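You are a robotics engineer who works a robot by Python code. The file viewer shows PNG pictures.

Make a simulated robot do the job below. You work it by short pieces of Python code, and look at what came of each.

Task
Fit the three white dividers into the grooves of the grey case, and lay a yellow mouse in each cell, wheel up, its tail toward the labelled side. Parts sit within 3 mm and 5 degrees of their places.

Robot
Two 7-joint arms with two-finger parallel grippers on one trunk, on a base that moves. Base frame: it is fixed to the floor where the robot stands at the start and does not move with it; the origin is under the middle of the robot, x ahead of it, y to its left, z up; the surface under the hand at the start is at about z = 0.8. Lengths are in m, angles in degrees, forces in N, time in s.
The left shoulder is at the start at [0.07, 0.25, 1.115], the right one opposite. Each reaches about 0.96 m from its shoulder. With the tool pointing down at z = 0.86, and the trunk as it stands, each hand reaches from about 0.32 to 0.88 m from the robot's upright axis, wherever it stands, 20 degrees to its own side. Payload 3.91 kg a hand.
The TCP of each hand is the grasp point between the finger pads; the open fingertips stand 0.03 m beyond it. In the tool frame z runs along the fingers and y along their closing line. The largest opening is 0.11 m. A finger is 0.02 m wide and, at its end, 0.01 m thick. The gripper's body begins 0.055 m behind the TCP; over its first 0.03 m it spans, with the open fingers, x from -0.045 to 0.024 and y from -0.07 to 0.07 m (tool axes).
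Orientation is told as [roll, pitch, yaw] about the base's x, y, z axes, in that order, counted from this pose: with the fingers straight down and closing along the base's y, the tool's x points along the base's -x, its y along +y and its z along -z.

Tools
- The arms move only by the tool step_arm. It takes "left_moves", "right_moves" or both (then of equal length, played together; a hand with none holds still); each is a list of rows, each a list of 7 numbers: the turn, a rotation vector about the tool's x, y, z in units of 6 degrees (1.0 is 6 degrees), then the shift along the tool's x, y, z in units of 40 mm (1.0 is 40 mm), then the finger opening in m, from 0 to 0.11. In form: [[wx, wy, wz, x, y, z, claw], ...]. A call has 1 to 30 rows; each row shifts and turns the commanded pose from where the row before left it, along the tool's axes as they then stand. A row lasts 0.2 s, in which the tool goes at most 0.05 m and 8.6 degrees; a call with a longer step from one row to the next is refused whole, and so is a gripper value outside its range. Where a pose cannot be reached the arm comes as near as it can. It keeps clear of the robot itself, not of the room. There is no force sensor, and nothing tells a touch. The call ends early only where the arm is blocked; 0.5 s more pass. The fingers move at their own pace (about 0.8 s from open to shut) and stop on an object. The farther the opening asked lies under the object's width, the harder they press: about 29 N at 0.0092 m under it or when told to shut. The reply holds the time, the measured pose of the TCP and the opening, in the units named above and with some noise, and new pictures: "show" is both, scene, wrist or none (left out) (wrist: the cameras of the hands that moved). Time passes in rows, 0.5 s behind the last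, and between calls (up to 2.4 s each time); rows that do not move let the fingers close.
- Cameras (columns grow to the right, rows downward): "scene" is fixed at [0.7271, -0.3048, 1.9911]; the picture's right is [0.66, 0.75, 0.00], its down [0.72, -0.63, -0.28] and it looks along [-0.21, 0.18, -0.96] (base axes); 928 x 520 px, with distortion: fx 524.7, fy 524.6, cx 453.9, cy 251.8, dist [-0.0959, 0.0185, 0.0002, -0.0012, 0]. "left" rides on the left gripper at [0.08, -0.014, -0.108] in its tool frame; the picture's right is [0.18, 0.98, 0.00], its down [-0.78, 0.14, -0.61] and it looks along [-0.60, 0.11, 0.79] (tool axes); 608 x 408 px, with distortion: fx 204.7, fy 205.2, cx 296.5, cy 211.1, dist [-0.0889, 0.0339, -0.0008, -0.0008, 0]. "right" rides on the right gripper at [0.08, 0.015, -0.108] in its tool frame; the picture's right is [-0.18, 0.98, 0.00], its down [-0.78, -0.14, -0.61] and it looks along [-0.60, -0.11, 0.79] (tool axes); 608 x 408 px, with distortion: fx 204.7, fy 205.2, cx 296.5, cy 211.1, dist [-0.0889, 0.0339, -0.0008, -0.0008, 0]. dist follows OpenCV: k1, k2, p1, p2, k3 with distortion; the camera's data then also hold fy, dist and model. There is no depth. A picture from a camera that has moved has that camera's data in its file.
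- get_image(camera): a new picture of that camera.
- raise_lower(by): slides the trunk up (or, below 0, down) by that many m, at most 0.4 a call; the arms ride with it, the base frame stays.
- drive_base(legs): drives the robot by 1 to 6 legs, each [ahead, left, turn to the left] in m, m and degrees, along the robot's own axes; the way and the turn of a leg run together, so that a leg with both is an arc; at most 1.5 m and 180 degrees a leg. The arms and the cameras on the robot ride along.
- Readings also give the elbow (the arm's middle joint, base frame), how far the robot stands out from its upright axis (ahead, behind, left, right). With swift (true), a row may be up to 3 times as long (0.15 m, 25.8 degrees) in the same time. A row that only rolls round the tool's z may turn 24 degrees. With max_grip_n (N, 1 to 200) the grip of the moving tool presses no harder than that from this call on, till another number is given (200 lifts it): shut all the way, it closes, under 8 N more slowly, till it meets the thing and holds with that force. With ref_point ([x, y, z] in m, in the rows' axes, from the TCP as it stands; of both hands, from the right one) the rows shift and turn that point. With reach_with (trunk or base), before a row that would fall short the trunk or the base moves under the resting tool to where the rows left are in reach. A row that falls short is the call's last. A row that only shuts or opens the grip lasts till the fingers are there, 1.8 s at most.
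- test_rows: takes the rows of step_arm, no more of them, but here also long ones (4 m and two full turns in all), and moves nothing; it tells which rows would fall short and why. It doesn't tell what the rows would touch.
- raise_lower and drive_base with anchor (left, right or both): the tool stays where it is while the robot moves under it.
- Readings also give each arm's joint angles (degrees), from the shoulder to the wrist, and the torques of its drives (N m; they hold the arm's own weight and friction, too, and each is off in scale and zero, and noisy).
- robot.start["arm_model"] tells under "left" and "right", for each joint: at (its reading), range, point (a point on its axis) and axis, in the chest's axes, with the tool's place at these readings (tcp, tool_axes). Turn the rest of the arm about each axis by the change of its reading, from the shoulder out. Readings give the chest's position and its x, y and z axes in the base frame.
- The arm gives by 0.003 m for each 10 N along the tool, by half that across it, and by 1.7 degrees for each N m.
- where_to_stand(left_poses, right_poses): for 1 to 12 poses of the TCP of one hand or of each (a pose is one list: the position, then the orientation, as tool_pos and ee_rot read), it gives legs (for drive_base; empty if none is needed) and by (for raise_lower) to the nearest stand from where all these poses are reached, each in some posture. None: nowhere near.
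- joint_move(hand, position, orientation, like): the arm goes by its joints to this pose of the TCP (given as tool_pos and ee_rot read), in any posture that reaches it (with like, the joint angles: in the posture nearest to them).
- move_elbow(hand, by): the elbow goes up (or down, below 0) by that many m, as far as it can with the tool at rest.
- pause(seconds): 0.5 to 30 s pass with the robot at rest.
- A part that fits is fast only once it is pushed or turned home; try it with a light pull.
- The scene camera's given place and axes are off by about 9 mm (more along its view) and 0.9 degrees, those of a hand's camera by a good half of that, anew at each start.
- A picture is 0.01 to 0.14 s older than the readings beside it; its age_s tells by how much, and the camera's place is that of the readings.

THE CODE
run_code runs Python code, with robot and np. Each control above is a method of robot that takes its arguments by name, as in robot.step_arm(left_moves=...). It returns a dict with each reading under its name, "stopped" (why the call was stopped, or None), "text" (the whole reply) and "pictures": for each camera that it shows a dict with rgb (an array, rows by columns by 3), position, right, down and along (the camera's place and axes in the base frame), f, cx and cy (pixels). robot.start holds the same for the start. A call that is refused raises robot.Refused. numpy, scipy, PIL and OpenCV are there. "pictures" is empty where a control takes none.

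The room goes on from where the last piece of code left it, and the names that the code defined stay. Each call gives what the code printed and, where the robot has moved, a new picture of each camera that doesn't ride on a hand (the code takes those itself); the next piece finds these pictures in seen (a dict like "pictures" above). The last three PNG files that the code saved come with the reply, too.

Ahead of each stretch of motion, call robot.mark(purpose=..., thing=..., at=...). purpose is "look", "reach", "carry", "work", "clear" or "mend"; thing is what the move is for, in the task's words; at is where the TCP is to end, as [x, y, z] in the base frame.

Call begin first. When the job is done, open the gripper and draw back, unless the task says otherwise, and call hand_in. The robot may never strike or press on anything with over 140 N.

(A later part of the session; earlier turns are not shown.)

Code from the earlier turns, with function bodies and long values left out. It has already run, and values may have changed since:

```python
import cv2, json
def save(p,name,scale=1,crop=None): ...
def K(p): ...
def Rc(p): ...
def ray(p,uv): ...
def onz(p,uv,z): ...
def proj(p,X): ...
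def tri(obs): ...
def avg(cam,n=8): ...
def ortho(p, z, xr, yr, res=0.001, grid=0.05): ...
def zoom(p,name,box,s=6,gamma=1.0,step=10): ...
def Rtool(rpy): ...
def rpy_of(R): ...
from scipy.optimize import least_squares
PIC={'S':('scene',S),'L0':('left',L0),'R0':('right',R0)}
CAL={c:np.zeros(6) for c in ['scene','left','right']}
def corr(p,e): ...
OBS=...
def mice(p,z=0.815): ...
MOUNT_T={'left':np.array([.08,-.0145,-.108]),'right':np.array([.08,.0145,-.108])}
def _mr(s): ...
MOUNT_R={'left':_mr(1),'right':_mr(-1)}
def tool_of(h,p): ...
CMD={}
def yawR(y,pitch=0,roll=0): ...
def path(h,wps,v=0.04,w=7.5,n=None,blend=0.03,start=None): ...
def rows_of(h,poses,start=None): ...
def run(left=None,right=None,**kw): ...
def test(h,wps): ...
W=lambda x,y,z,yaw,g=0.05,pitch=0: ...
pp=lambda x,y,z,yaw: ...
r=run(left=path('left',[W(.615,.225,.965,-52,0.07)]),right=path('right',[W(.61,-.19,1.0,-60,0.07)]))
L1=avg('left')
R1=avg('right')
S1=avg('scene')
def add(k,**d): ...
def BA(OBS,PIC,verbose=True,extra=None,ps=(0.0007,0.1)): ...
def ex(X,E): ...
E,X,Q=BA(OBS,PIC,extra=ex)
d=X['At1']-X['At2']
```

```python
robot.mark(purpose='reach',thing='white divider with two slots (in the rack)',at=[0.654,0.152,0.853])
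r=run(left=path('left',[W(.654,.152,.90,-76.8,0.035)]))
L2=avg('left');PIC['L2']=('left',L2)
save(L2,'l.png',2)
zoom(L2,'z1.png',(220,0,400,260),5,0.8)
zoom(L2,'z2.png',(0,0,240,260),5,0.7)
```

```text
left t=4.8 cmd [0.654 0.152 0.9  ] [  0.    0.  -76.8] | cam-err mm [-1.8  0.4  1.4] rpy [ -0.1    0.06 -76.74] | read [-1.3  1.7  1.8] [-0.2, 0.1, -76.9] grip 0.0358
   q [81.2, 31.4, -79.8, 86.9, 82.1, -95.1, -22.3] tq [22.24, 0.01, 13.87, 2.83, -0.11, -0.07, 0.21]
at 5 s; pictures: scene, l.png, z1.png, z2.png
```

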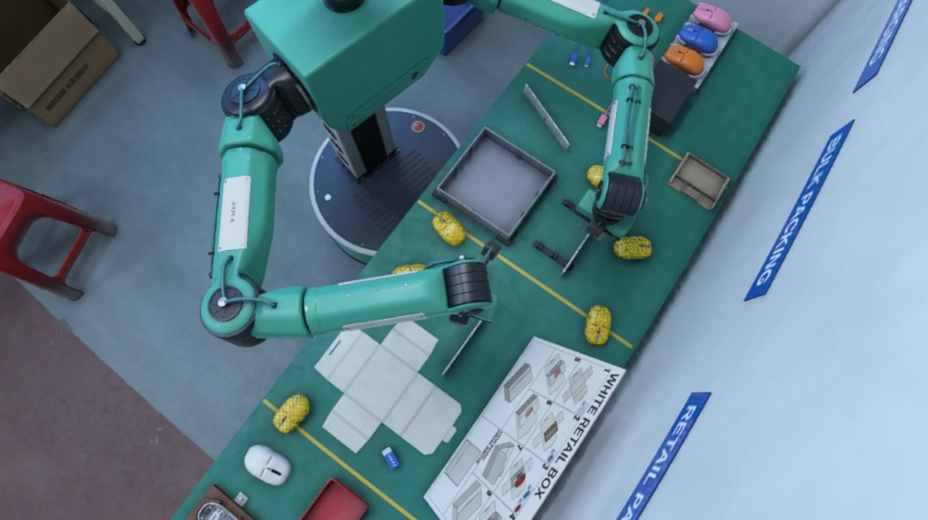

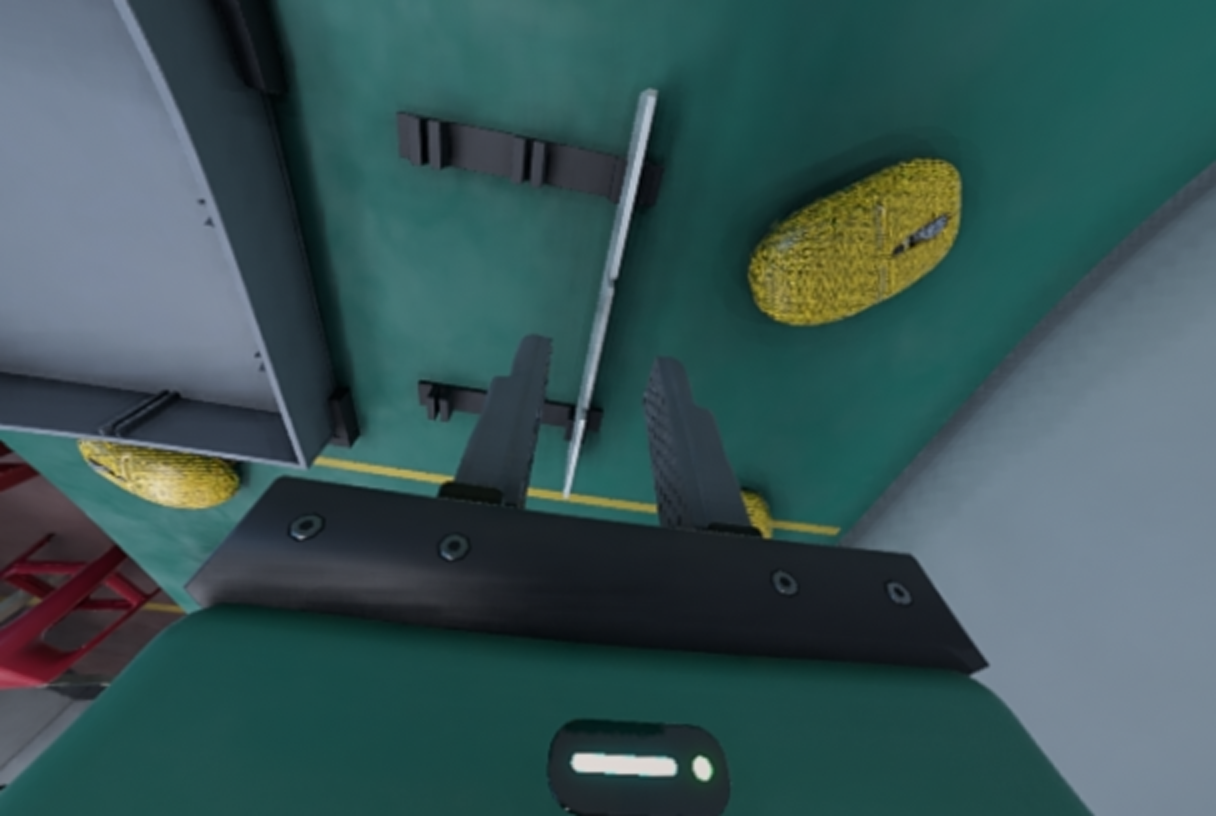

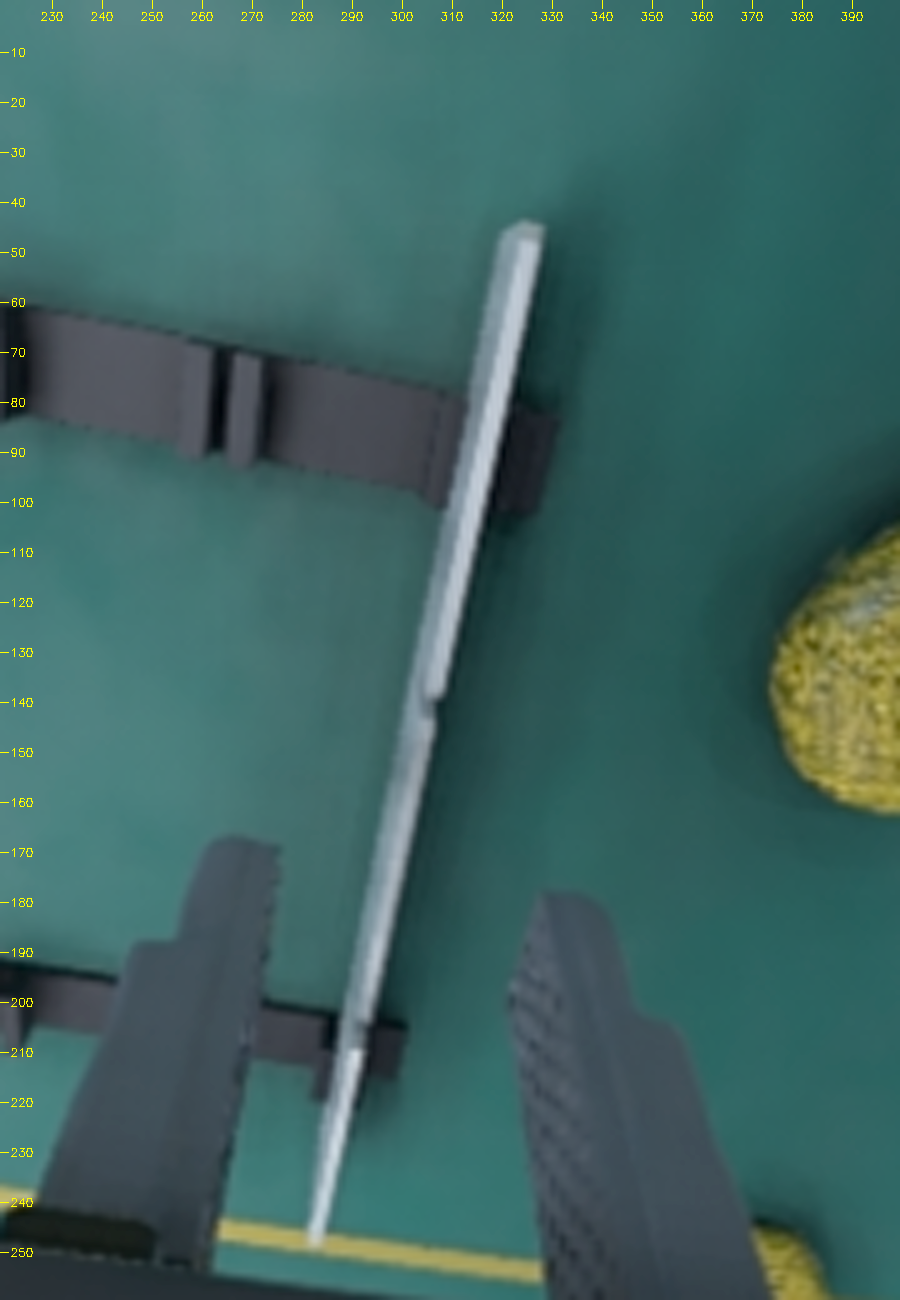

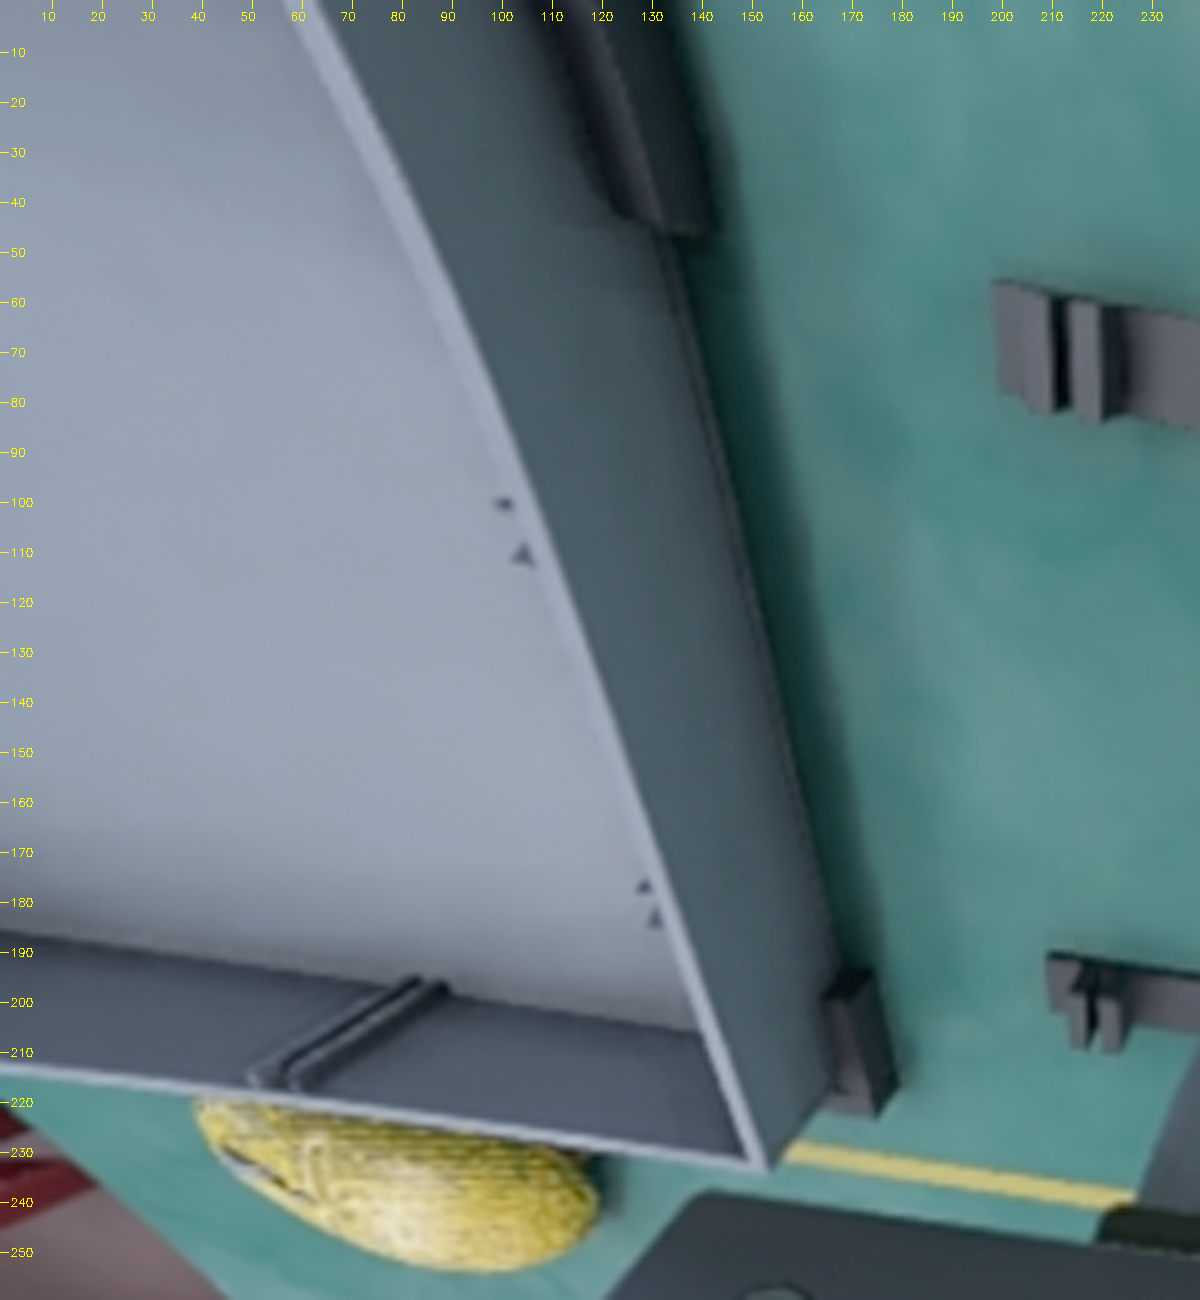

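```python
add('L2',c3=(153.8,234),At1=(325.7,47.3),At2=(282.4,249),As1=(305.8,141.5),As2=(291,207),k1=(199.2,78.5),k3=(198.2,56),k2=(209.3,201.5))
FING={'left':[(0.11,-1,(221.5,161.5)),(0.11,1,(377,186.5)),(.07,-1,(249.3,164.5)),(.07,1,(351.3,181)),(.035,-1,(275.5,168.7)),(.035,1,(328,177.8))],
      'right':[(.11,-1,(211,183.5)),(.11,1,(365,159)),(.07,-1,(236.7,179.5)),(.07,1,(336.5,163))]}
def toolcam(h,e=None):
    p=dict(L1); p['position']=MOUNT_T[h]; p['right'],p['down'],p['along']=MOUNT_R[h].T; return corr(p,CAL[h] if e is None else e)
def fing(E,show=False):
    A=[];b=[]
    for h in FING:
        p=toolcam(h,E[h]); D=ray(p,[f[2] for f in FING[h]])
        for (g,s,_),d in zip(FING[h],D):
            M=np.eye(3)-np.outer(d,d); A.append(M@np.diag([1,s,1])); b.append(M@(p['position']-np.array([0,s*g/2,0])))
    A=np.vstack(A);b=np.concatenate(b); x=np.linalg.lstsq(A,b,rcond=None)[0]
    if show: print('tip corner x,half extra gap,z',x,(A@x-b).reshape(-1,3).T*1000)
    return np.r_[(A@x-b)/0.0004,(x[0]-0.0095)/0.0015,(x[2]-0.028)/0.003]
ex2=lambda X,E:np.r_[ex(X,E),fing(E)]
E,X,Q=BA(OBS,PIC,extra=ex2); CAL.update(E); fing(E,True)
d=X['At1']-X['At2'];print(np.linalg.norm(d),np.degrees(np.arctan2(d[1],d[0])),(X['At1']+X['At2'])/2,(X['As1']+X['As2'])/2)
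t,R=tool_of('left',L2); pc=corr(L2,CAL['left'])
pts=onz(pc,[(325.7,47.3),(305.8,141.5),(291,207),(282.4,249)],X['As1'][2]); print((pts-t)@R); print((pts-CMD['left'][0])@CMD['left'][1])
```

```text
scene [-1.966  -0.5568 -3.5104] [-0.7394 -0.5923  0.2941]
left [-0.7388  0.2567  5.0474] [-0.4118 -0.4867 -0.2913]
right [6.5808 3.6607 3.9446] [ 0.2981 -0.0162 -0.228 ]
L0 [ 0.35  0.19 -0.21] [-0.03  0.01 -0.05]
R0 [ 0.14 -0.27  0.3 ] [ 0.05 -0.01  0.  ]
L1 [-0.54  0.09 -0.21] [ 0.01 -0.07  0.05]
R1 [ 0.01  0.1  -0.35] [-0.01  0.   -0.01]
L2 [0.3  0.06 1.04] [-0.02  0.05 -0.03]
c2 [0.4897 0.2058 0.8477] {'S': (0.2, -0.0), 'R0': (0.1, -0.1), 'L0': (0.6, -0.3), 'L1': (-0.1, 0.4)}
c3 [0.5345 0.0121 0.8476] {'S': (0.2, -0.3), 'R0': (-0.2, 0.1), 'L1': (0.1, -0.3), 'L2': (-0.1, 0.3)}
Bt [0.4584 0.2839 0.8414] {'S': (0.1, -0.0), 'R0': (-0.0, 0.0), 'L0': (0.0, -0.1)}
Bb [0.4578 0.2842 0.8049] {'S': (0.2, 0.8), 'R0': (0.1, -0.0), 'L0': (-0.0, -0.1)}
At1 [0.6346 0.2338 0.8438] {'S': (0.4, 0.2), 'R0': (-0.6, 0.1), 'L0': (0.4, -0.4), 'L1': (0.3, -0.0), 'L2': (-0.2, 0.0)}
At2 [0.6783 0.0452 0.8421] {'S': (1.5, -1.0), 'L0': (-0.4, 0.1), 'L1': (-0.4, 0.2), 'L2': (0.2, 0.0)}
As1 [0.6485 0.1733 0.844 ] {'S': (0.8, 0.3), 'R0': (-0.1, -0.4), 'L0': (0.5, 0.3), 'L1': (-0.0, 0.1), 'L2': (-0.4, 0.0)}
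As2 [0.6634 0.1088 0.8438] {'S': (0.6, -1.0), 'R0': (-0.9, -0.7), 'L0': (-0.8, 0.0), 'L1': (-0.2, 0.2), 'L2': (0.5, -0.3)}
Ct1 [ 0.6233 -0.116   0.8414] {'S': (0.0, 0.2), 'R0': (-0.1, -0.0), 'R1': (-0.0, -0.1)}
Ct2 [ 0.6666 -0.3068  0.8412] {'S': (-0.1, -0.2), 'R0': (0.2, -0.1), 'R1': (0.1, 0.4)}
f1 [ 0.5078 -0.2822  0.8055] {'S': (0.1, -0.1), 'R0': (-0.4, -0.0), 'R1': (0.1, -0.1)}
f2 [ 0.6002 -0.2613  0.8055] {'S': (-0.0, 0.0), 'R0': (0.4, -0.2), 'R1': (-0.0, 0.3)}
w5 [ 0.4624 -0.1929  0.8241] {'S': (-0.2, 0.3), 'R0': (1.0, -0.1), 'R1': (-0.1, 0.1)}
wr [ 0.5474 -0.0979  0.8296] {'S': (-0.5, 0.5), 'R0': (-0.2, 0.1), 'R1': (0.0, -0.3)}
w1 [0.6019 0.2994 0.8274] {'S': (-0.4, -0.4), 'R0': (-0.2, -0.4), 'L0': (-0.1, 0.1), 'L1': (0.3, 0.1)}
k1 [0.5495 0.1758 0.8064] {'S': (-0.6, 0.3), 'R0': (0.7, 0.5), 'L0': (0.1, -0.1), 'L1': (-0.1, -0.0), 'L2': (0.0, 0.0)}
k2 [0.5788 0.0495 0.8065] {'S': (-0.8, 0.3), 'R0': (0.3, 0.5), 'L0': (-0.3, 0.3), 'L1': (-0.1, -0.6), 'L2': (0.1, -0.2)}
sign [ 0.7378 -0.0951  0.8088] {'S': (-0.8, -0.4), 'R0': (0.0, 0.4), 'L0': (0.2, 0.4), 'R1': (-0.1, 0.0)}
pk [0.4627 0.4001 0.8042] {'S': (-0.2, -0.1), 'L0': (0.0, 0.1)}
kb [0.4963 0.2153 0.8036] {'L1': (-0.0, 0.0), 'L0': (0.0, 0.0)}
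k3 [0.5465 0.1914 0.8057] {'L1': (-0.1, -0.3), 'L0': (-0.2, 0.1), 'R0': (0.2, -0.0), 'L2': (0.2, 0.0)}
tip corner x,half extra gap,z [0.0099 0.0015 0.025 ] [[ 0.722   0.1244 -0.1771 -0.4304 -0.1435  0.0716 -0.2291  0.0804  0.1181 -0.1363]
 [-0.4108 -0.1602  0.5466  0.1292 -0.1335  0.0701  0.1834  0.1086 -0.2109 -0.1731]
 [ 0.2457  0.153   0.0034 -0.2714 -0.0783  0.0188 -0.0036  0.0089 -0.0328 -0.0438]]
0.19364141983362423 103.055602849347 [0.6564 0.1395 0.843 ] [0.656  0.1411 0.8439]
[[ 0.0839  0.0013  0.0575]
 [ 0.0216  0.0012  0.0574]
 [-0.0453  0.      0.0573]
 [-0.1085 -0.      0.0573]]
[[ 0.0848 -0.0005  0.056 ]
 [ 0.0225 -0.0006  0.056 ]
 [-0.0444 -0.0017  0.056 ]
 [-0.1076 -0.0017  0.056 ]]
at 5 s; pictures: none, as the robot has not moved
```

```python
robot.mark(purpose='reach',thing='white divider with two slots (in the rack)',at=[0.654,0.152,0.850])
g=W(.6542,.152,.850,-76.9,0.016)
ps=path('left',[g],v=0.02)+[(g[0],g[1],0.0)]
r=run(left=ps)
L3=avg('left');PIC['L3']=('left',L3)
save(L3,'l.png',2)
zoom(L3,'z1.png',(220,0,400,260),5,0.8)
```

```text
left t=6.6 cmd [0.6542 0.152  0.85  ] [  0.    0.  -76.9] | cam-err mm [-0.4  0.2  2.1] rpy [ -0.32  -0.03 -76.81] | read [-0.8  0.5  2.6] [-0.3, 0.1, -76.9] grip 0.0014
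   q [78.2, 31.1, -82.3, 85.7, 79.8, -90.8, -23.1] tq [21.62, 1.06, 14.48, 2.67, -0.15, -0.05, 0.23]
at 7 s; pictures: scene, l.png, z1.png
```

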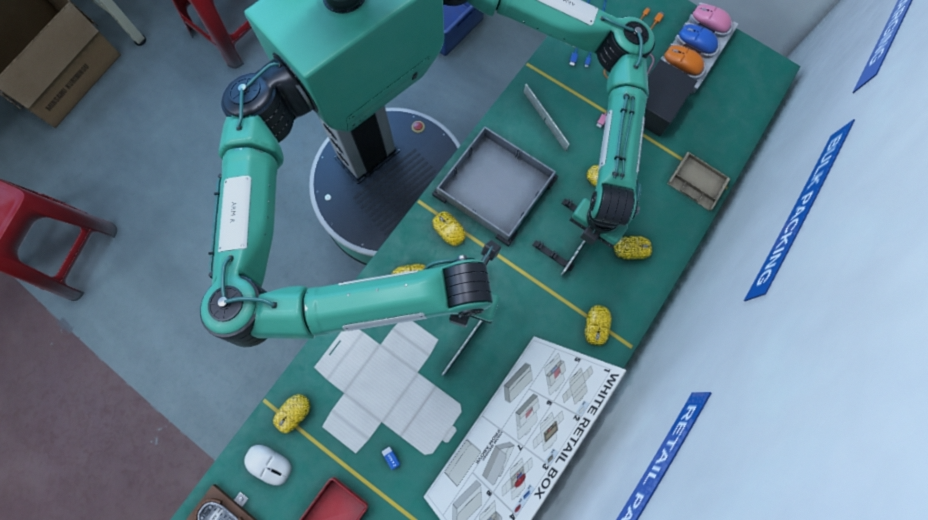

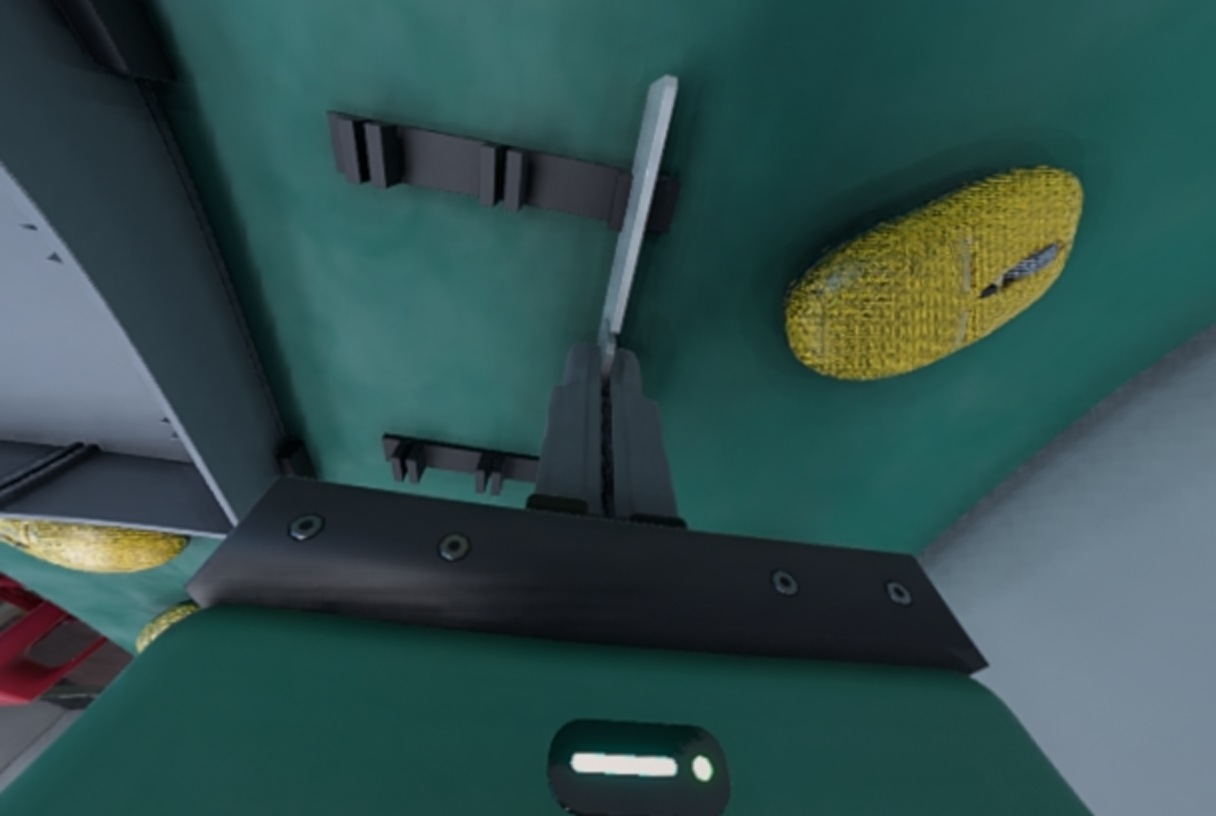

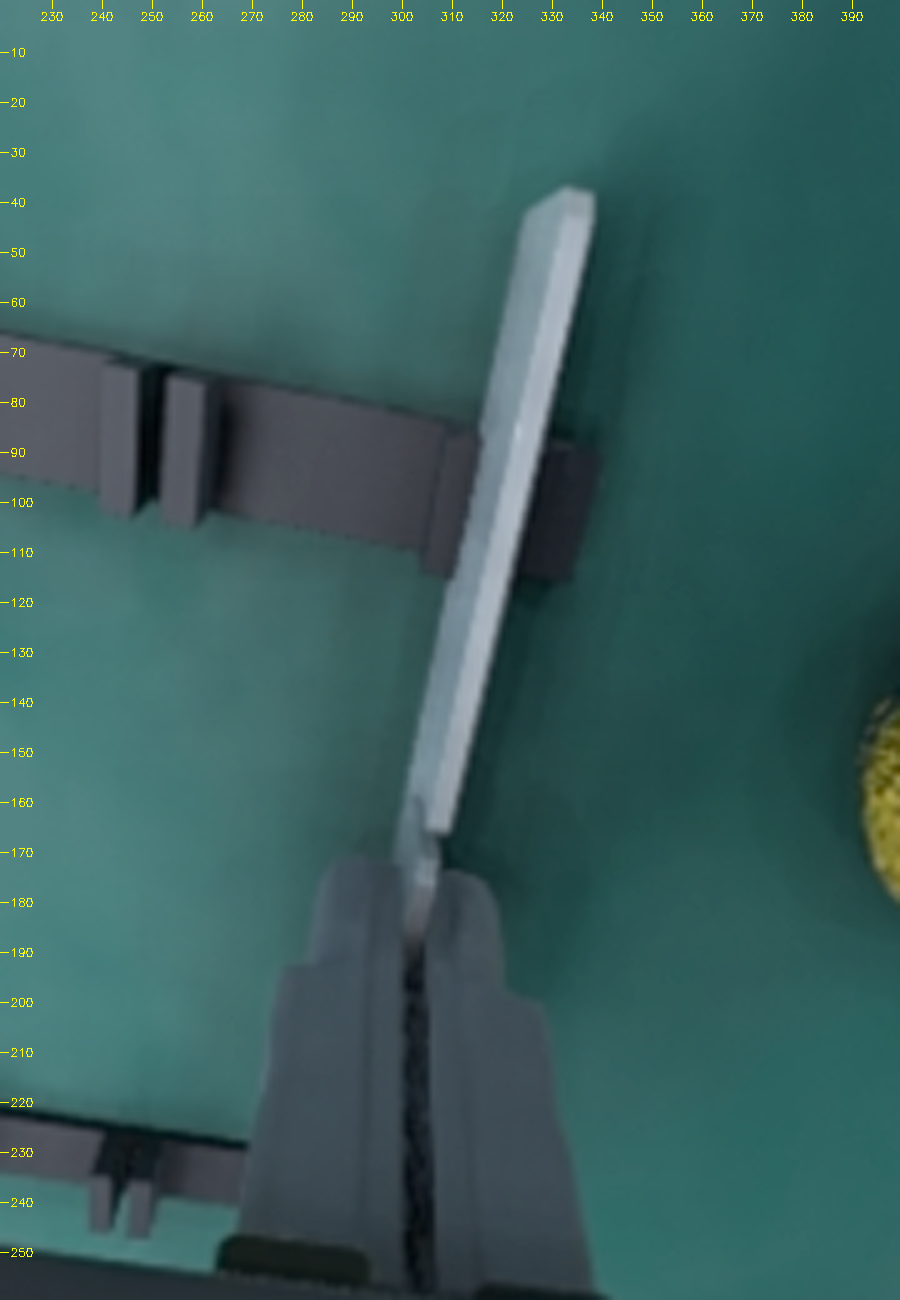

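```python
robot.mark(purpose='carry',thing='white divider with two slots, into the middle grooves of the grey case',at=[0.410,0.098,0.851])
ps=path('left',[W(.6542,.152,.885,-76.9,0),W(.64,.149,.925,-76.9,0),W(.410,.0977,.925,-77,0),W(.410,.0977,.915,-77,0)],v=0.035,blend=0.02)
r=run(left=ps)
L4=avg('left');PIC['L4']=('left',L4)
save(L4,'l.png',2)
zoom(L4,'z1.png',(270,0,390,120),8,0.7)
```

```text
left t=9.2 cmd [0.41   0.0977 0.915 ] [  0.   0. -77.] | cam-err mm [-1.  -0.4  2.6] rpy [ -0.04  -0.11 -76.82] | read [-0.9  0.9  2.2] [0.0, 0.1, -76.9] grip 0.0014
   q [79.4, 35.3, -79.9, 129.1, 85.5, -98.5, 15.9] tq [16.31, 1.07, 12.6, 1.53, -0.06, -0.08, 0.06]
at 9 s; pictures: scene, l.png, z1.png
```

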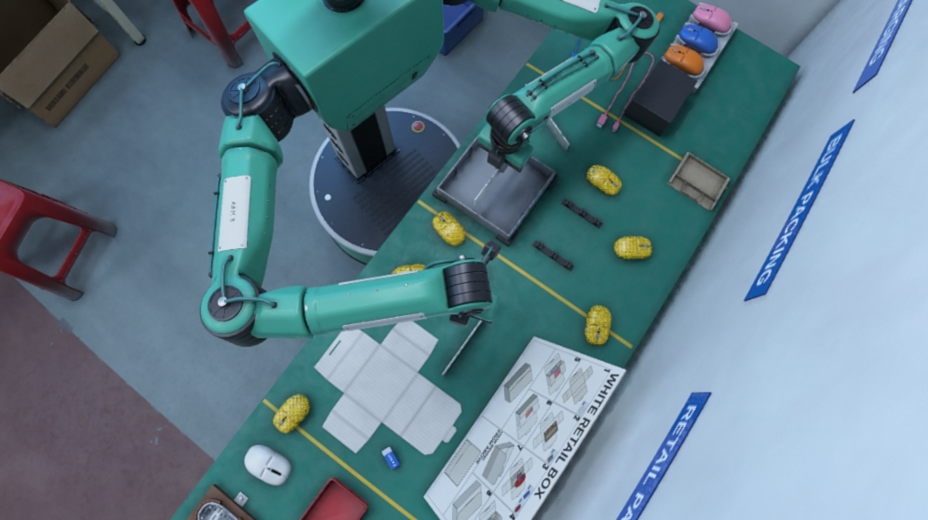

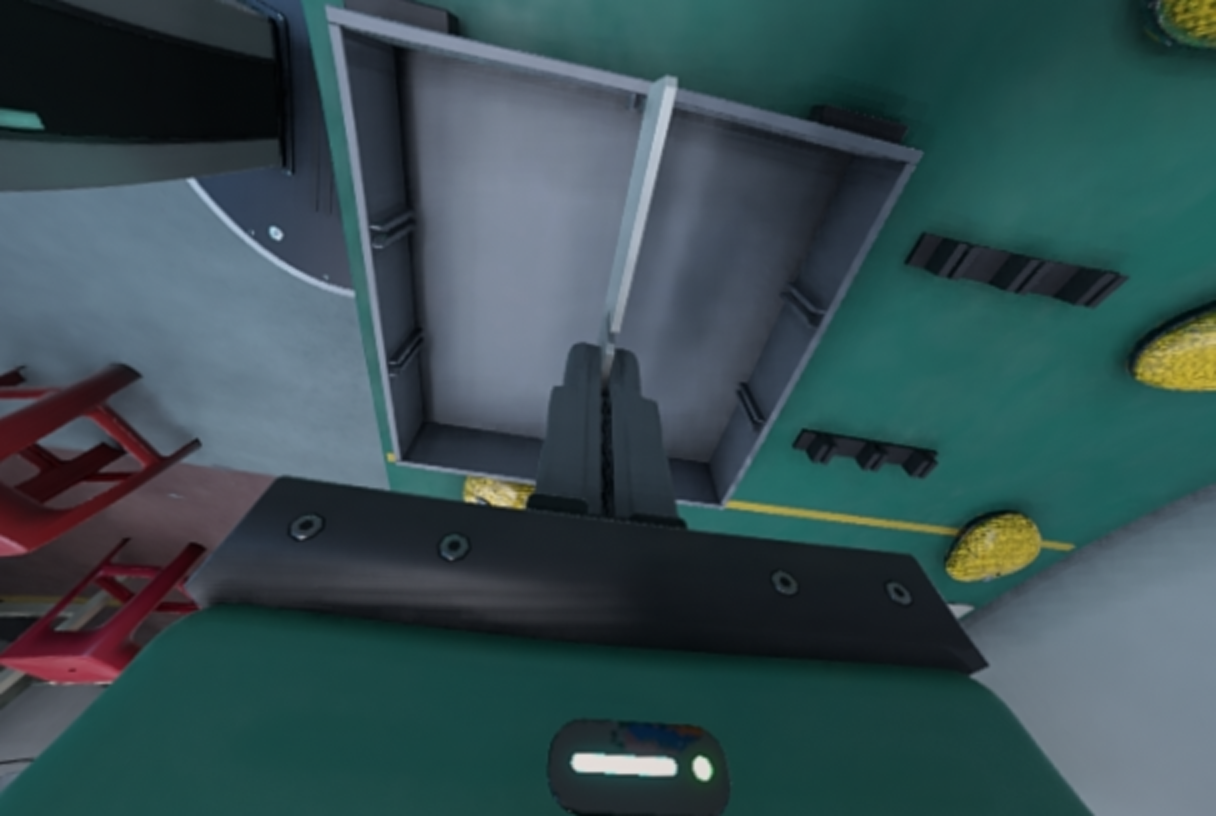

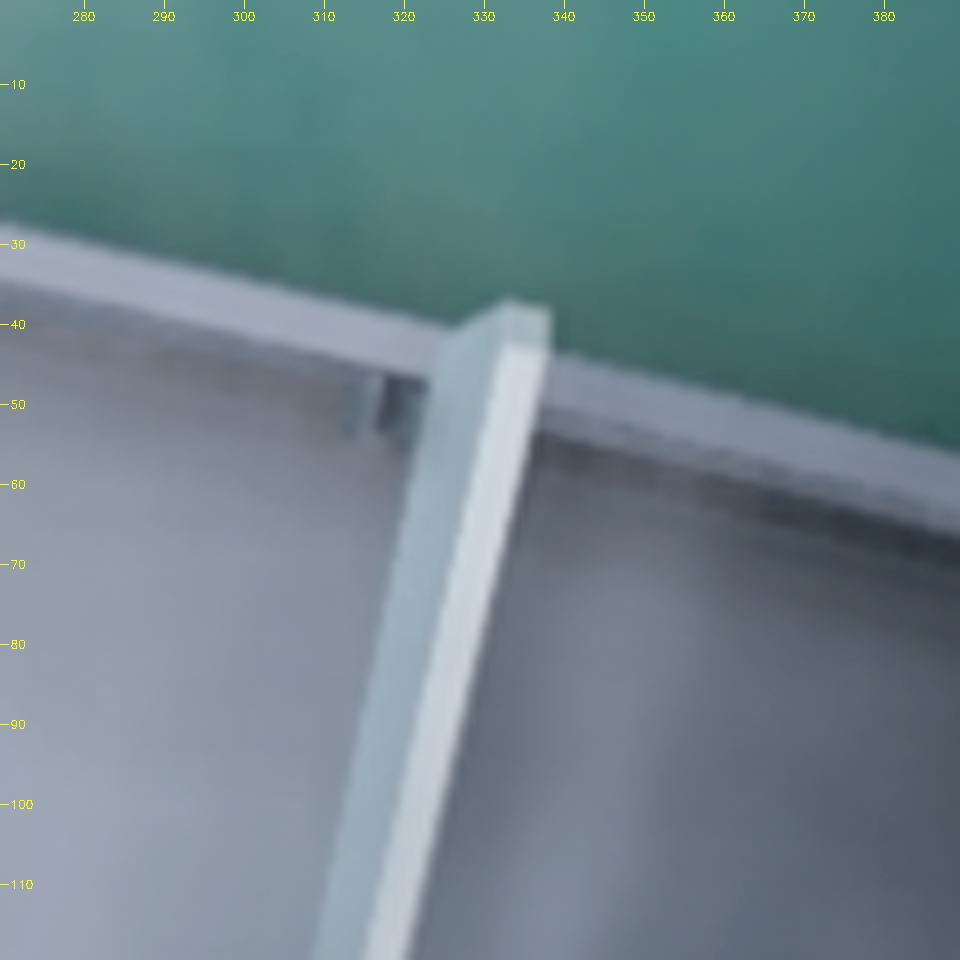

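```python
def tiles(p,centers,name,r=20,s=10,gamma=0.7,cols=3):
    T=[]
    for u,v in centers:
        u0=int(np.clip(u-r,0,p['rgb'].shape[1]-2*r)); v0=int(np.clip(v-r,0,p['rgb'].shape[0]-2*r))
        T.append(zoom(p,None,(u0,v0,u0+2*r,v0+2*r),s,gamma,5))
    while len(T)%cols: T.append(np.zeros_like(T[0]))
    save(np.vstack([np.hstack(T[i:i+cols]) for i in range(0,len(T),cols)]),name)
tiles(L4,[(168,10),(455,80),(200,228),(361,245),(195,115),(202,177),(402,152),(375,202),(460,128)],'z1.png')
```

```text
at 9 s; pictures: z1.png
```

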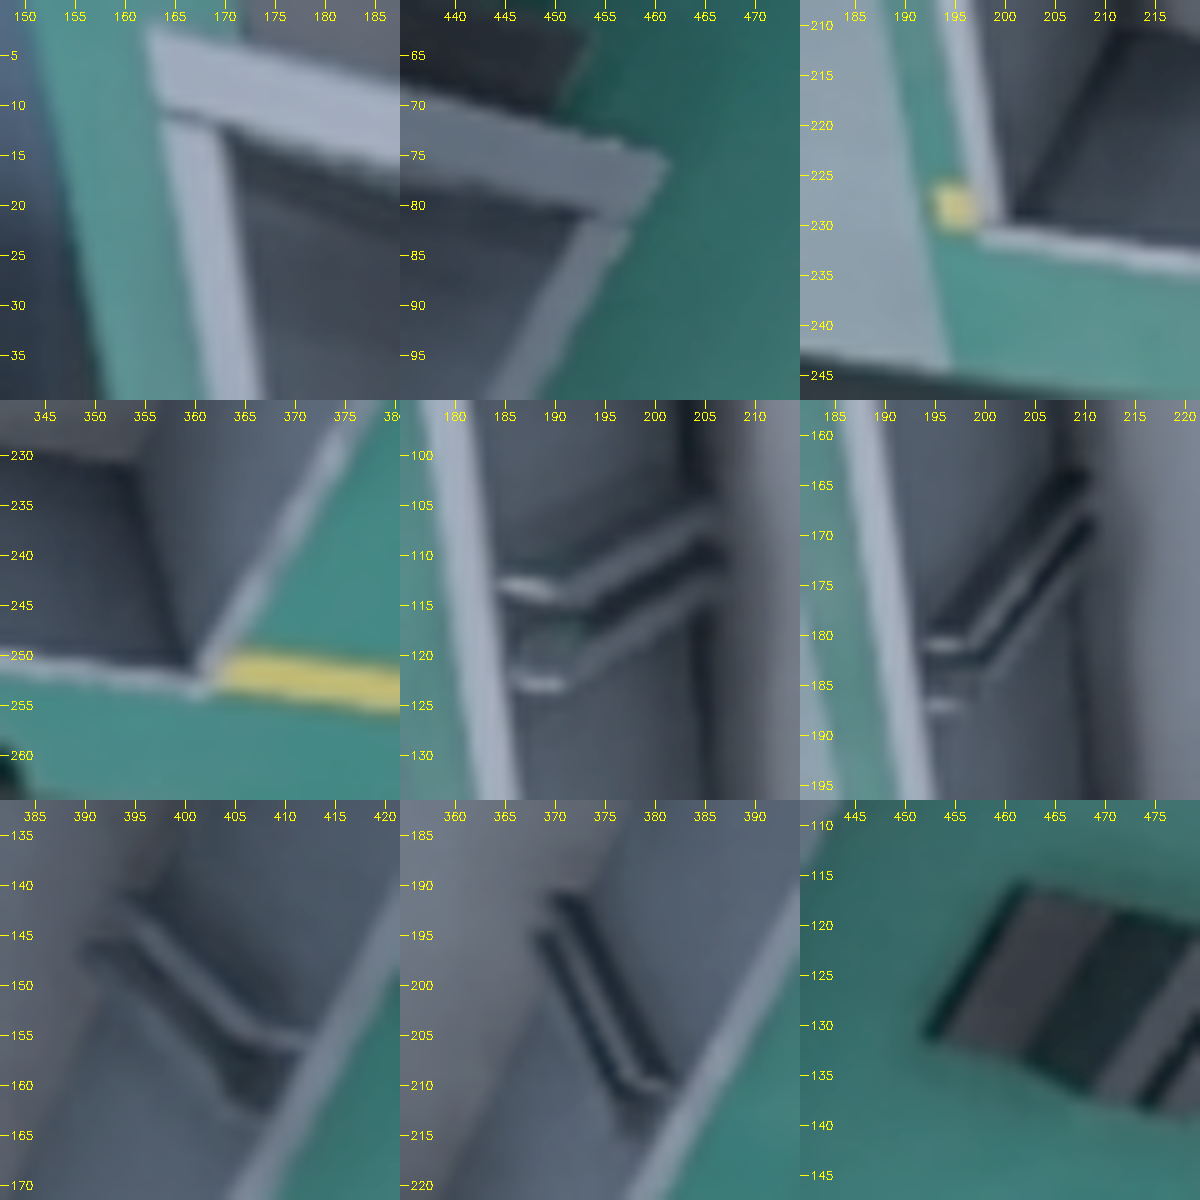

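```python
add('L4',c1=(161.9,2.3),c2=(461.8,75.6),c3=(361.3,254.6),c4=(197.6,231.9),k3=(461.3,115.7),k1=(453.5,131.7))
add('S',c1=(484.5,126)); add('S1',c4=(436.3,190.5))
add('L3',k3=(164.6,55.7))
zoom(S1,'z2.png',(425,115,565,250),9,0.8)
del OBS['c4']['S1']; del OBS['k3']['L3']
E,X,Q=BA(OBS,PIC,extra=ex2); CAL.update(E); fing(E,True)
t,R=tool_of('left',L4); pc=corr(L4,CAL['left']); zr=X['c2'][2]
o=onz(pc,[(161.9,2.3),(461.8,75.6),(361.3,254.6),(197.6,231.9)],zr); i_=onz(pc,[(169.2,12.3),(452.8,80.7),(359.8,252),(200.2,229.8)],zr)
print(o,np.linalg.norm(o-np.roll(o,-1,0),axis=1)); print(i_,np.linalg.norm(i_-np.roll(i_,-1,0),axis=1))
print((o-t)@R);print((i_-t)@R)
tc=toolcam('left')
def ony(p,uv,y):
    d=ray(p,uv);o=np.array(p['position']);return o+d*((y-o[1])/d[:,1])[:,None]
print(onz(tc,[(332.3,42.3),(338,43.2),(305.3,165.5),(309.7,166)],0.0085),onz(tc,[(333,37),(338.6,38.3)],0.0105),onz(tc,[(325,41.5)],0.044))
```

```text
scene [-1.9424  0.0878 -3.0168] [-0.6969 -0.5905  0.305 ]
left [-0.179   0.4184  5.5457] [-0.3787 -0.6764 -0.4015]
right [6.5723 3.858  4.0479] [ 0.3228 -0.0107 -0.2129]
L0 [ 0.39  0.09 -0.11] [-0.01  0.03 -0.03]
R0 [ 0.14 -0.18  0.24] [ 0.04 -0.    0.  ]
L1 [-0.4   0.28 -0.5 ] [-0.01 -0.09  0.05]
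R1 [-0.05  0.1  -0.51] [-0.   -0.01 -0.01]
L2 [0.24 0.31 0.51] [-0.05  0.04 -0.04]
L4 [ 0.01 -0.36  0.64] [ 0.03 -0.01 -0.01]
c2 [0.4899 0.2057 0.8487] {'S': (0.2, -0.0), 'R0': (0.3, -0.0), 'L0': (0.5, -0.2), 'L1': (-0.1, 0.3), 'L4': (-0.1, 0.1)}
c3 [0.5345 0.0117 0.8487] {'S': (0.1, -0.2), 'R0': (-0.3, 0.2), 'L1': (-0.0, -0.1), 'L2': (-0.1, 0.5), 'L4': (0.1, -0.6)}
Bt [0.4586 0.2837 0.842 ] {'S': (0.1, 0.0), 'R0': (-0.0, 0.0), 'L0': (0.0, -0.1)}
Bb [0.458  0.2839 0.8056] {'S': (0.2, 0.9), 'R0': (0.1, 0.0), 'L0': (0.0, -0.1)}
At1 [0.6345 0.2335 0.8444] {'S': (0.4, 0.2), 'R0': (-0.6, 0.0), 'L0': (0.4, -0.3), 'L1': (0.3, 0.0), 'L2': (-0.2, -0.0)}
At2 [0.6782 0.045  0.8428] {'S': (1.4, -1.0), 'L0': (-0.2, -0.0), 'L1': (-0.4, 0.2), 'L2': (0.2, 0.1)}
As1 [0.6484 0.1731 0.8446] {'S': (0.8, 0.3), 'R0': (-0.1, -0.4), 'L0': (0.5, 0.3), 'L1': (0.0, 0.1), 'L2': (-0.4, 0.0)}
As2 [0.6633 0.1086 0.8444] {'S': (0.6, -0.9), 'R0': (-0.9, -0.7), 'L0': (-0.6, -0.0), 'L1': (-0.2, 0.2), 'L2': (0.5, -0.2)}
Ct1 [ 0.6232 -0.116   0.842 ] {'S': (0.0, 0.3), 'R0': (-0.2, -0.0), 'R1': (-0.0, -0.1)}
Ct2 [ 0.6664 -0.3065  0.8418] {'S': (-0.1, -0.2), 'R0': (0.2, -0.1), 'R1': (0.1, 0.4)}
f1 [ 0.5078 -0.2819  0.8061] {'S': (0.1, -0.1), 'R0': (-0.4, 0.0), 'R1': (0.1, -0.1)}
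f2 [ 0.6    -0.2611  0.8061] {'S': (-0.0, 0.0), 'R0': (0.4, -0.2), 'R1': (-0.0, 0.3)}
w5 [ 0.4625 -0.1927  0.8245] {'S': (-0.2, 0.4), 'R0': (1.0, -0.1), 'R1': (-0.1, 0.1)}
wr [ 0.5474 -0.0979  0.8301] {'S': (-0.5, 0.6), 'R0': (-0.2, 0.1), 'R1': (0.0, -0.3)}
w1 [0.6018 0.2989 0.8281] {'S': (-0.5, -0.3), 'R0': (-0.2, -0.4), 'L0': (-0.2, 0.2), 'L1': (0.4, 0.0)}
k1 [0.5497 0.1758 0.808 ] {'S': (-0.4, 0.2), 'R0': (1.1, 0.6), 'L0': (0.1, 0.1), 'L1': (0.1, 0.1), 'L2': (-0.0, -0.1), 'L4': (-0.3, 0.0)}
k2 [0.5787 0.0496 0.8079] {'S': (-0.7, 0.2), 'R0': (0.5, 0.6), 'L0': (-0.3, 0.3), 'L1': (-0.1, -0.5), 'L2': (0.0, -0.1)}
sign [ 0.7372 -0.0952  0.8102] {'S': (-0.9, -0.5), 'R0': (0.0, 0.5), 'L0': (0.2, 0.3), 'R1': (-0.1, 0.1)}
pk [0.4629 0.3994 0.8057] {'S': (-0.2, -0.1), 'L0': (0.0, 0.1)}
kb [0.4963 0.2149 0.8044] {'L1': (-0.0, 0.0), 'L0': (0.0, 0.0)}
k3 [0.5462 0.191  0.8059] {'L1': (-0.2, -0.5), 'L0': (-0.2, -0.2), 'R0': (-0.1, -0.2), 'L2': (0.3, 0.2), 'L4': (0.3, -0.0)}
c1 [0.291  0.1591 0.8519] {'L4': (0.0, 0.0), 'S': (-0.0, -0.1)}
tip corner x,half extra gap,z [0.0098 0.0014 0.0249] [[ 0.7973  0.0851 -0.1292 -0.466  -0.1193  0.0452 -0.259   0.085   0.0944 -0.1334]
 [-0.4886 -0.0538  0.4815  0.147  -0.1655  0.011   0.2409  0.0542 -0.1412 -0.2313]
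 [ 0.2585  0.0735  0.0188 -0.2957 -0.0676  0.0206  0.0154  0.0261 -0.0145 -0.035 ]]
[[ 0.289   0.1589  0.8487]
 [ 0.4904  0.2059  0.8487]
 [ 0.5358  0.0098  0.8487]
 [ 0.3333 -0.0361  0.8487]] [0.2068 0.2013 0.2076 0.2   ]
[[ 0.293   0.1562  0.8487]
 [ 0.487   0.201   0.8487]
 [ 0.531   0.0134  0.8487]
 [ 0.3359 -0.0311  0.8487]] [0.1991 0.1927 0.2001 0.1921]
[[ 0.0875 -0.1028  0.0689]
 [ 0.0874  0.104   0.0688]
 [-0.1139  0.1036  0.0691]
 [-0.1125 -0.1041  0.0693]]
[[ 0.0839 -0.0995  0.0689]
 [ 0.0834  0.0996  0.0688]
 [-0.1094  0.0997  0.0691]
 [-0.1082 -0.1004  0.0692]]
[[ 0.0836 -0.001   0.0085]
 [ 0.0838  0.0016  0.0085]
 [ 0.0237 -0.0008  0.0085]
 [ 0.0239  0.0018  0.0085]] [[ 0.0856 -0.0009  0.0105]
 [ 0.0856  0.0016  0.0105]] [[ 0.0855 -0.001   0.044 ]]
at 9 s; pictures: z2.png
```

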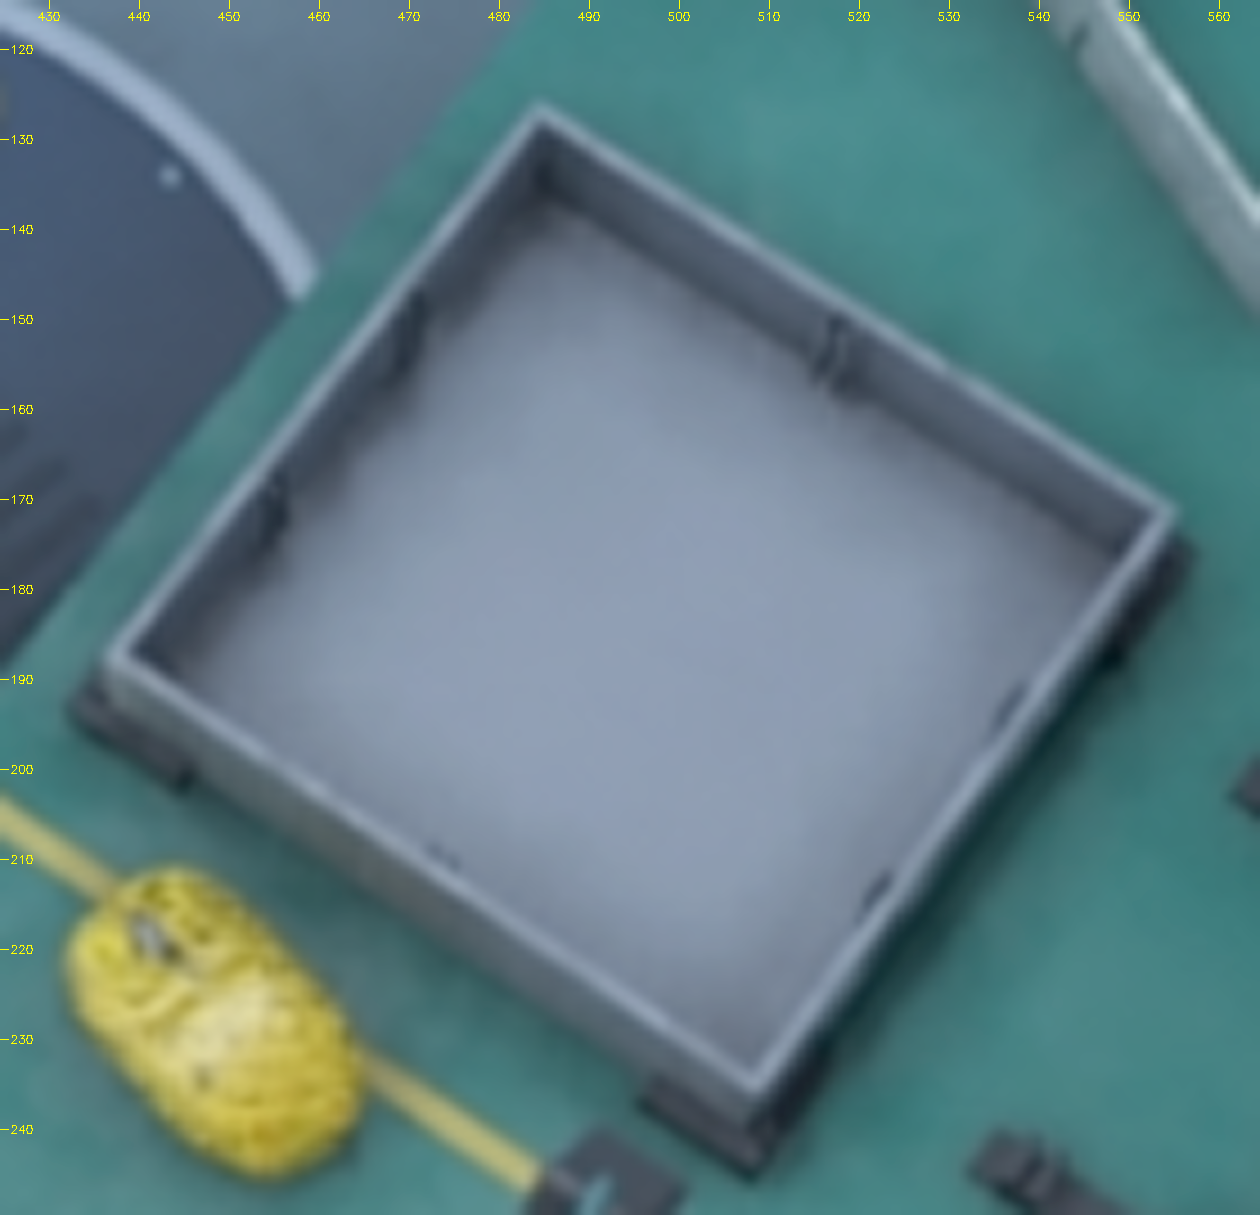

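```python
from scipy.ndimage import map_coordinates, gaussian_filter1d
def gray(p): return p['rgb'].astype(float)@np.array([.5,.2,.3])
def edges(p,P0,P1,pol_pt,n=30,rng=2.0,thr=6,mask=None,g=None):
    """edge points near projected segment; pol_pt: 3D direction toward the brighter side"""
    g=gray(p) if g is None else g
    s=np.linspace(0,1,n)[:,None]; Xs=np.array(P0)*(1-s)+np.array(P1)*s; d=(np.array(P1)-P0); d=d/np.linalg.norm(d)
    uv=proj(p,Xs); tg=proj(p,Xs+d*1e-3)-uv; br=proj(p,Xs+np.array(pol_pt)*1e-3)-uv; out=[]
    ts=np.arange(-rng-1,rng+1.01,0.1)
    for i in range(n):
        if not np.isfinite(uv[i]).all() or not(4<uv[i,0]<g.shape[1]-5 and 4<uv[i,1]<g.shape[0]-5): continue
        if mask is not None and mask[int(uv[i,1]),int(uv[i,0])]: continue
        t_=tg[i]/np.linalg.norm(tg[i]); nn=np.array([-t_[1],t_[0]]); nn*=np.sign(nn@br[i])
        pr=np.mean([map_coordinates(g,((uv[i]+k*t_)[None]+ts[:,None]*nn).T[::-1],order=3,prefilter=False) for k in(-1,0,1)],0)
        gr=np.gradient(pr,0.1); gr[:10]=0; gr[-10:]=0; j=gr.argmax()
        if gr[j]>thr and 10<j<len(ts)-11: out.append((s[i,0],*(uv[i]+ts[j]*nn)))
    return np.array(out).reshape(-1,3)
def caseT(c): 
    a=np.radians(c[2]); ex_=np.array([np.cos(a),np.sin(a),0]); ey=np.array([-np.sin(a),np.cos(a),0])
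    return lambda x,y,z=0: np.array([c[0],c[1],c[6]+z])+x*ex_+y*ey, ex_, ey
def case_edges(c):
    T,ex_,ey=caseT(c); a,b,w=c[3]/2,c[4]/2,c[5]; Es=[]
    for s in(1,-1):
        Es+=[(T(s*a,-b+.006),T(s*a,b-.006),s*ex_),(T(s*(a+w),-b),T(s*(a+w),b),-s*ex_),(T(-a+.006,s*b),T(a-.006,s*b),s*ey),(T(-a,s*(b+w)),T(a,s*(b+w)),-s*ey)]
    return Es
def handmask(h,closed=True):
    m=np.zeros((408,608),np.uint8)
    if h=='left':
        cv2.fillPoly(m,[np.array([(85,295),(135,233),(470,272),(608,408),(0,408)])],1)
        cv2.fillPoly(m,[np.array([(255,260),(280,165),(295,165),(320,30),(345,30),(325,170),(350,270)])],1)
    else:
        cv2.fillPoly(m,[np.array([(80,320),(125,262),(440,225),(480,280),(608,408),(0,408)])],1)
        cv2.fillPoly(m,[np.array([(240,260),(265,170),(245,30),(280,30),(300,160),(315,165),(340,250)])],1)
    return m
def lineres(p,P0,P1,uv):
    # signed pixel distance of measured points from the image of the 3D line
    o=np.array(p['position']); n=np.cross(P0-o,P1-o); n/=np.linalg.norm(n); D=ray(p,uv)
    return (D@n)/(D@Rc(p)[:,2])*p['f']
CASE=np.array([0.4121,0.0847,13.0,0.199,0.192,0.004,0.8487])
def fitcase(p,c,mask,free=(0,1,2,3,4,5),it=2,rng=2.5,show=True):
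    c=c.copy(); free=list(free); g=gray(p)
    for _ in range(it):
        M=[edges(p,*e,mask=mask,rng=rng,g=g)[:,1:] for e in case_edges(c)]
        def f(x):
            cc=c.copy(); cc[free]=x
            return np.concatenate([lineres(p,e[0],e[1],m) for e,m in zip(case_edges(cc),M) if len(m)])
        s=least_squares(f,c[free],loss='soft_l1',f_scale=0.3,x_scale=[1e-3 if i!=2 else .3 for i in free]); c[free]=s.x; rng=1.5
    if show: print('n',[len(m) for m in M],'mean',[round(float(np.median(lineres(p,e[0],e[1],m))),2) if len(m) else None for e,m in zip(case_edges(c),M)],'rms',np.std(s.fun).round(2))
    return c,M
c,M=fitcase(corr(L4,CAL['left']),CASE,handmask('left')); print(c)
c_,M=fitcase(corr(S1,CAL['scene']),CASE,None); print(c_)
# rib tops in L4
pc=corr(L4,CAL['left']); T,ex_,ey=caseT(c)
def onplane(p,uv,P0,n):
    d=ray(p,uv);o=np.array(p['position']);return o+d*(((P0-o)@n)/(d@n))[:,None]
def tocase(X,c): 
    T,ex_,ey=caseT(c); return (X-T(0,0))@np.array([ex_,ey,[0,0,1]]).T
print(tocase(onplane(pc,[(184.5,112.7),(186,122.5),(194,180.8),(194.3,187)],T(-c[3]/2,0),ex_),c))
print('floor corner',tocase(onplane(pc,[(212,210.5),(354.3,231)],T(0,-c[4]/2),ey),c))
```

```text
n [30, 28, 21, 26, 30, 29, 13, 13] mean [-0.11, 0.14, -0.1, 0.07, -0.18, 0.01, -0.14, 0.19] rms 0.25
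[ 0.4118  0.0849 12.9931  0.1996  0.1931  0.0037  0.8487]
n [30, 30, 30, 30, 30, 30, 29, 30] mean [-0.09, 0.01, -0.01, -0.01, 0.0, 0.01, 0.09, -0.01] rms 0.1
[ 0.4123  0.0858 12.8515  0.1973  0.1898  0.0054  0.8487]
[[-0.0998  0.0359 -0.0016]
 [-0.0998  0.0279 -0.002 ]
 [-0.0998 -0.0294 -0.0024]
 [-0.0998 -0.036  -0.0012]]
floor corner [[-0.0986 -0.0965 -0.0383]
 [ 0.1008 -0.0965 -0.0391]]
at 9 s; pictures: none, as the robot has not moved
```

```python
CASE=c.copy(); CASE[6]=0.8492
CASE,M=fitcase(corr(L4,CAL['left']),CASE,handmask('left')); print(CASE)
T,ex_,ey=caseT(CASE); t,R=tool_of('left',L4)
print('groove pts in tool',(np.array([T(0,CASE[4]/2),T(0,-CASE[4]/2)])-t)@R)
robot.mark(purpose='carry',thing='white divider with two slots, into the middle grooves of the grey case',at=[0.4105,0.0955,0.853])
p,Rr,g=CMD['left']
q=p+Rr@np.array([-0.0023,-0.0002,0.020])
r=run(left=path('left',[(q,Rr,0)],v=0.012))
L5=avg('left');PIC['L5']=('left',L5)
save(L5,'l.png',2)
zoom(L5,'z1.png',(295,15,365,85),14,0.7)
c,M=fitcase(corr(L5,CAL['left']),CASE,handmask('left'),free=(0,1,2,6)); print(c)
T,ex_,ey=caseT(c); t,R=tool_of('left',L5)
print('groove pts in tool',(np.array([T(0,c[4]/2),T(0,-c[4]/2)])-t)@R)
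```

```text
n [30, 29, 22, 27, 30, 29, 13, 13] mean [-0.11, 0.12, -0.07, 0.03, -0.18, -0.02, -0.11, 0.2] rms 0.22
[ 0.4117  0.0852 12.9995  0.1991  0.1925  0.0037  0.8492]
groove pts in tool [[ 0.084   0.0002  0.0683]
 [-0.1085 -0.0004  0.0686]]
left t=10.3 cmd [0.4103 0.0954 0.895 ] [  0.   0. -77.] | cam-err mm [-0.1  0.7  2.3] rpy [ -0.13   0.06 -76.81] | read [ 0.1 -0.2  1.6] [-0.2, 0.1, -76.8] grip 0.0014
   q [77.4, 35.2, -81.5, 128.7, 82.6, -97.4, 15.5] tq [16.61, 1.3, 12.6, 2.56, -0.22, 0.02, 0.17]
n [29, 28, 23, 23, 30, 27, 0, 0] mean [-0.12, 0.14, -0.05, -0.03, -0.12, -0.01, None, None] rms 0.21
[ 0.4124  0.0862 12.979   0.1991  0.1925  0.0037  0.8495]
groove pts in tool [[ 0.0861  0.0004  0.0479]
 [-0.1064 -0.0003  0.0477]]
at 10 s; pictures: scene, l.png, z1.png
```

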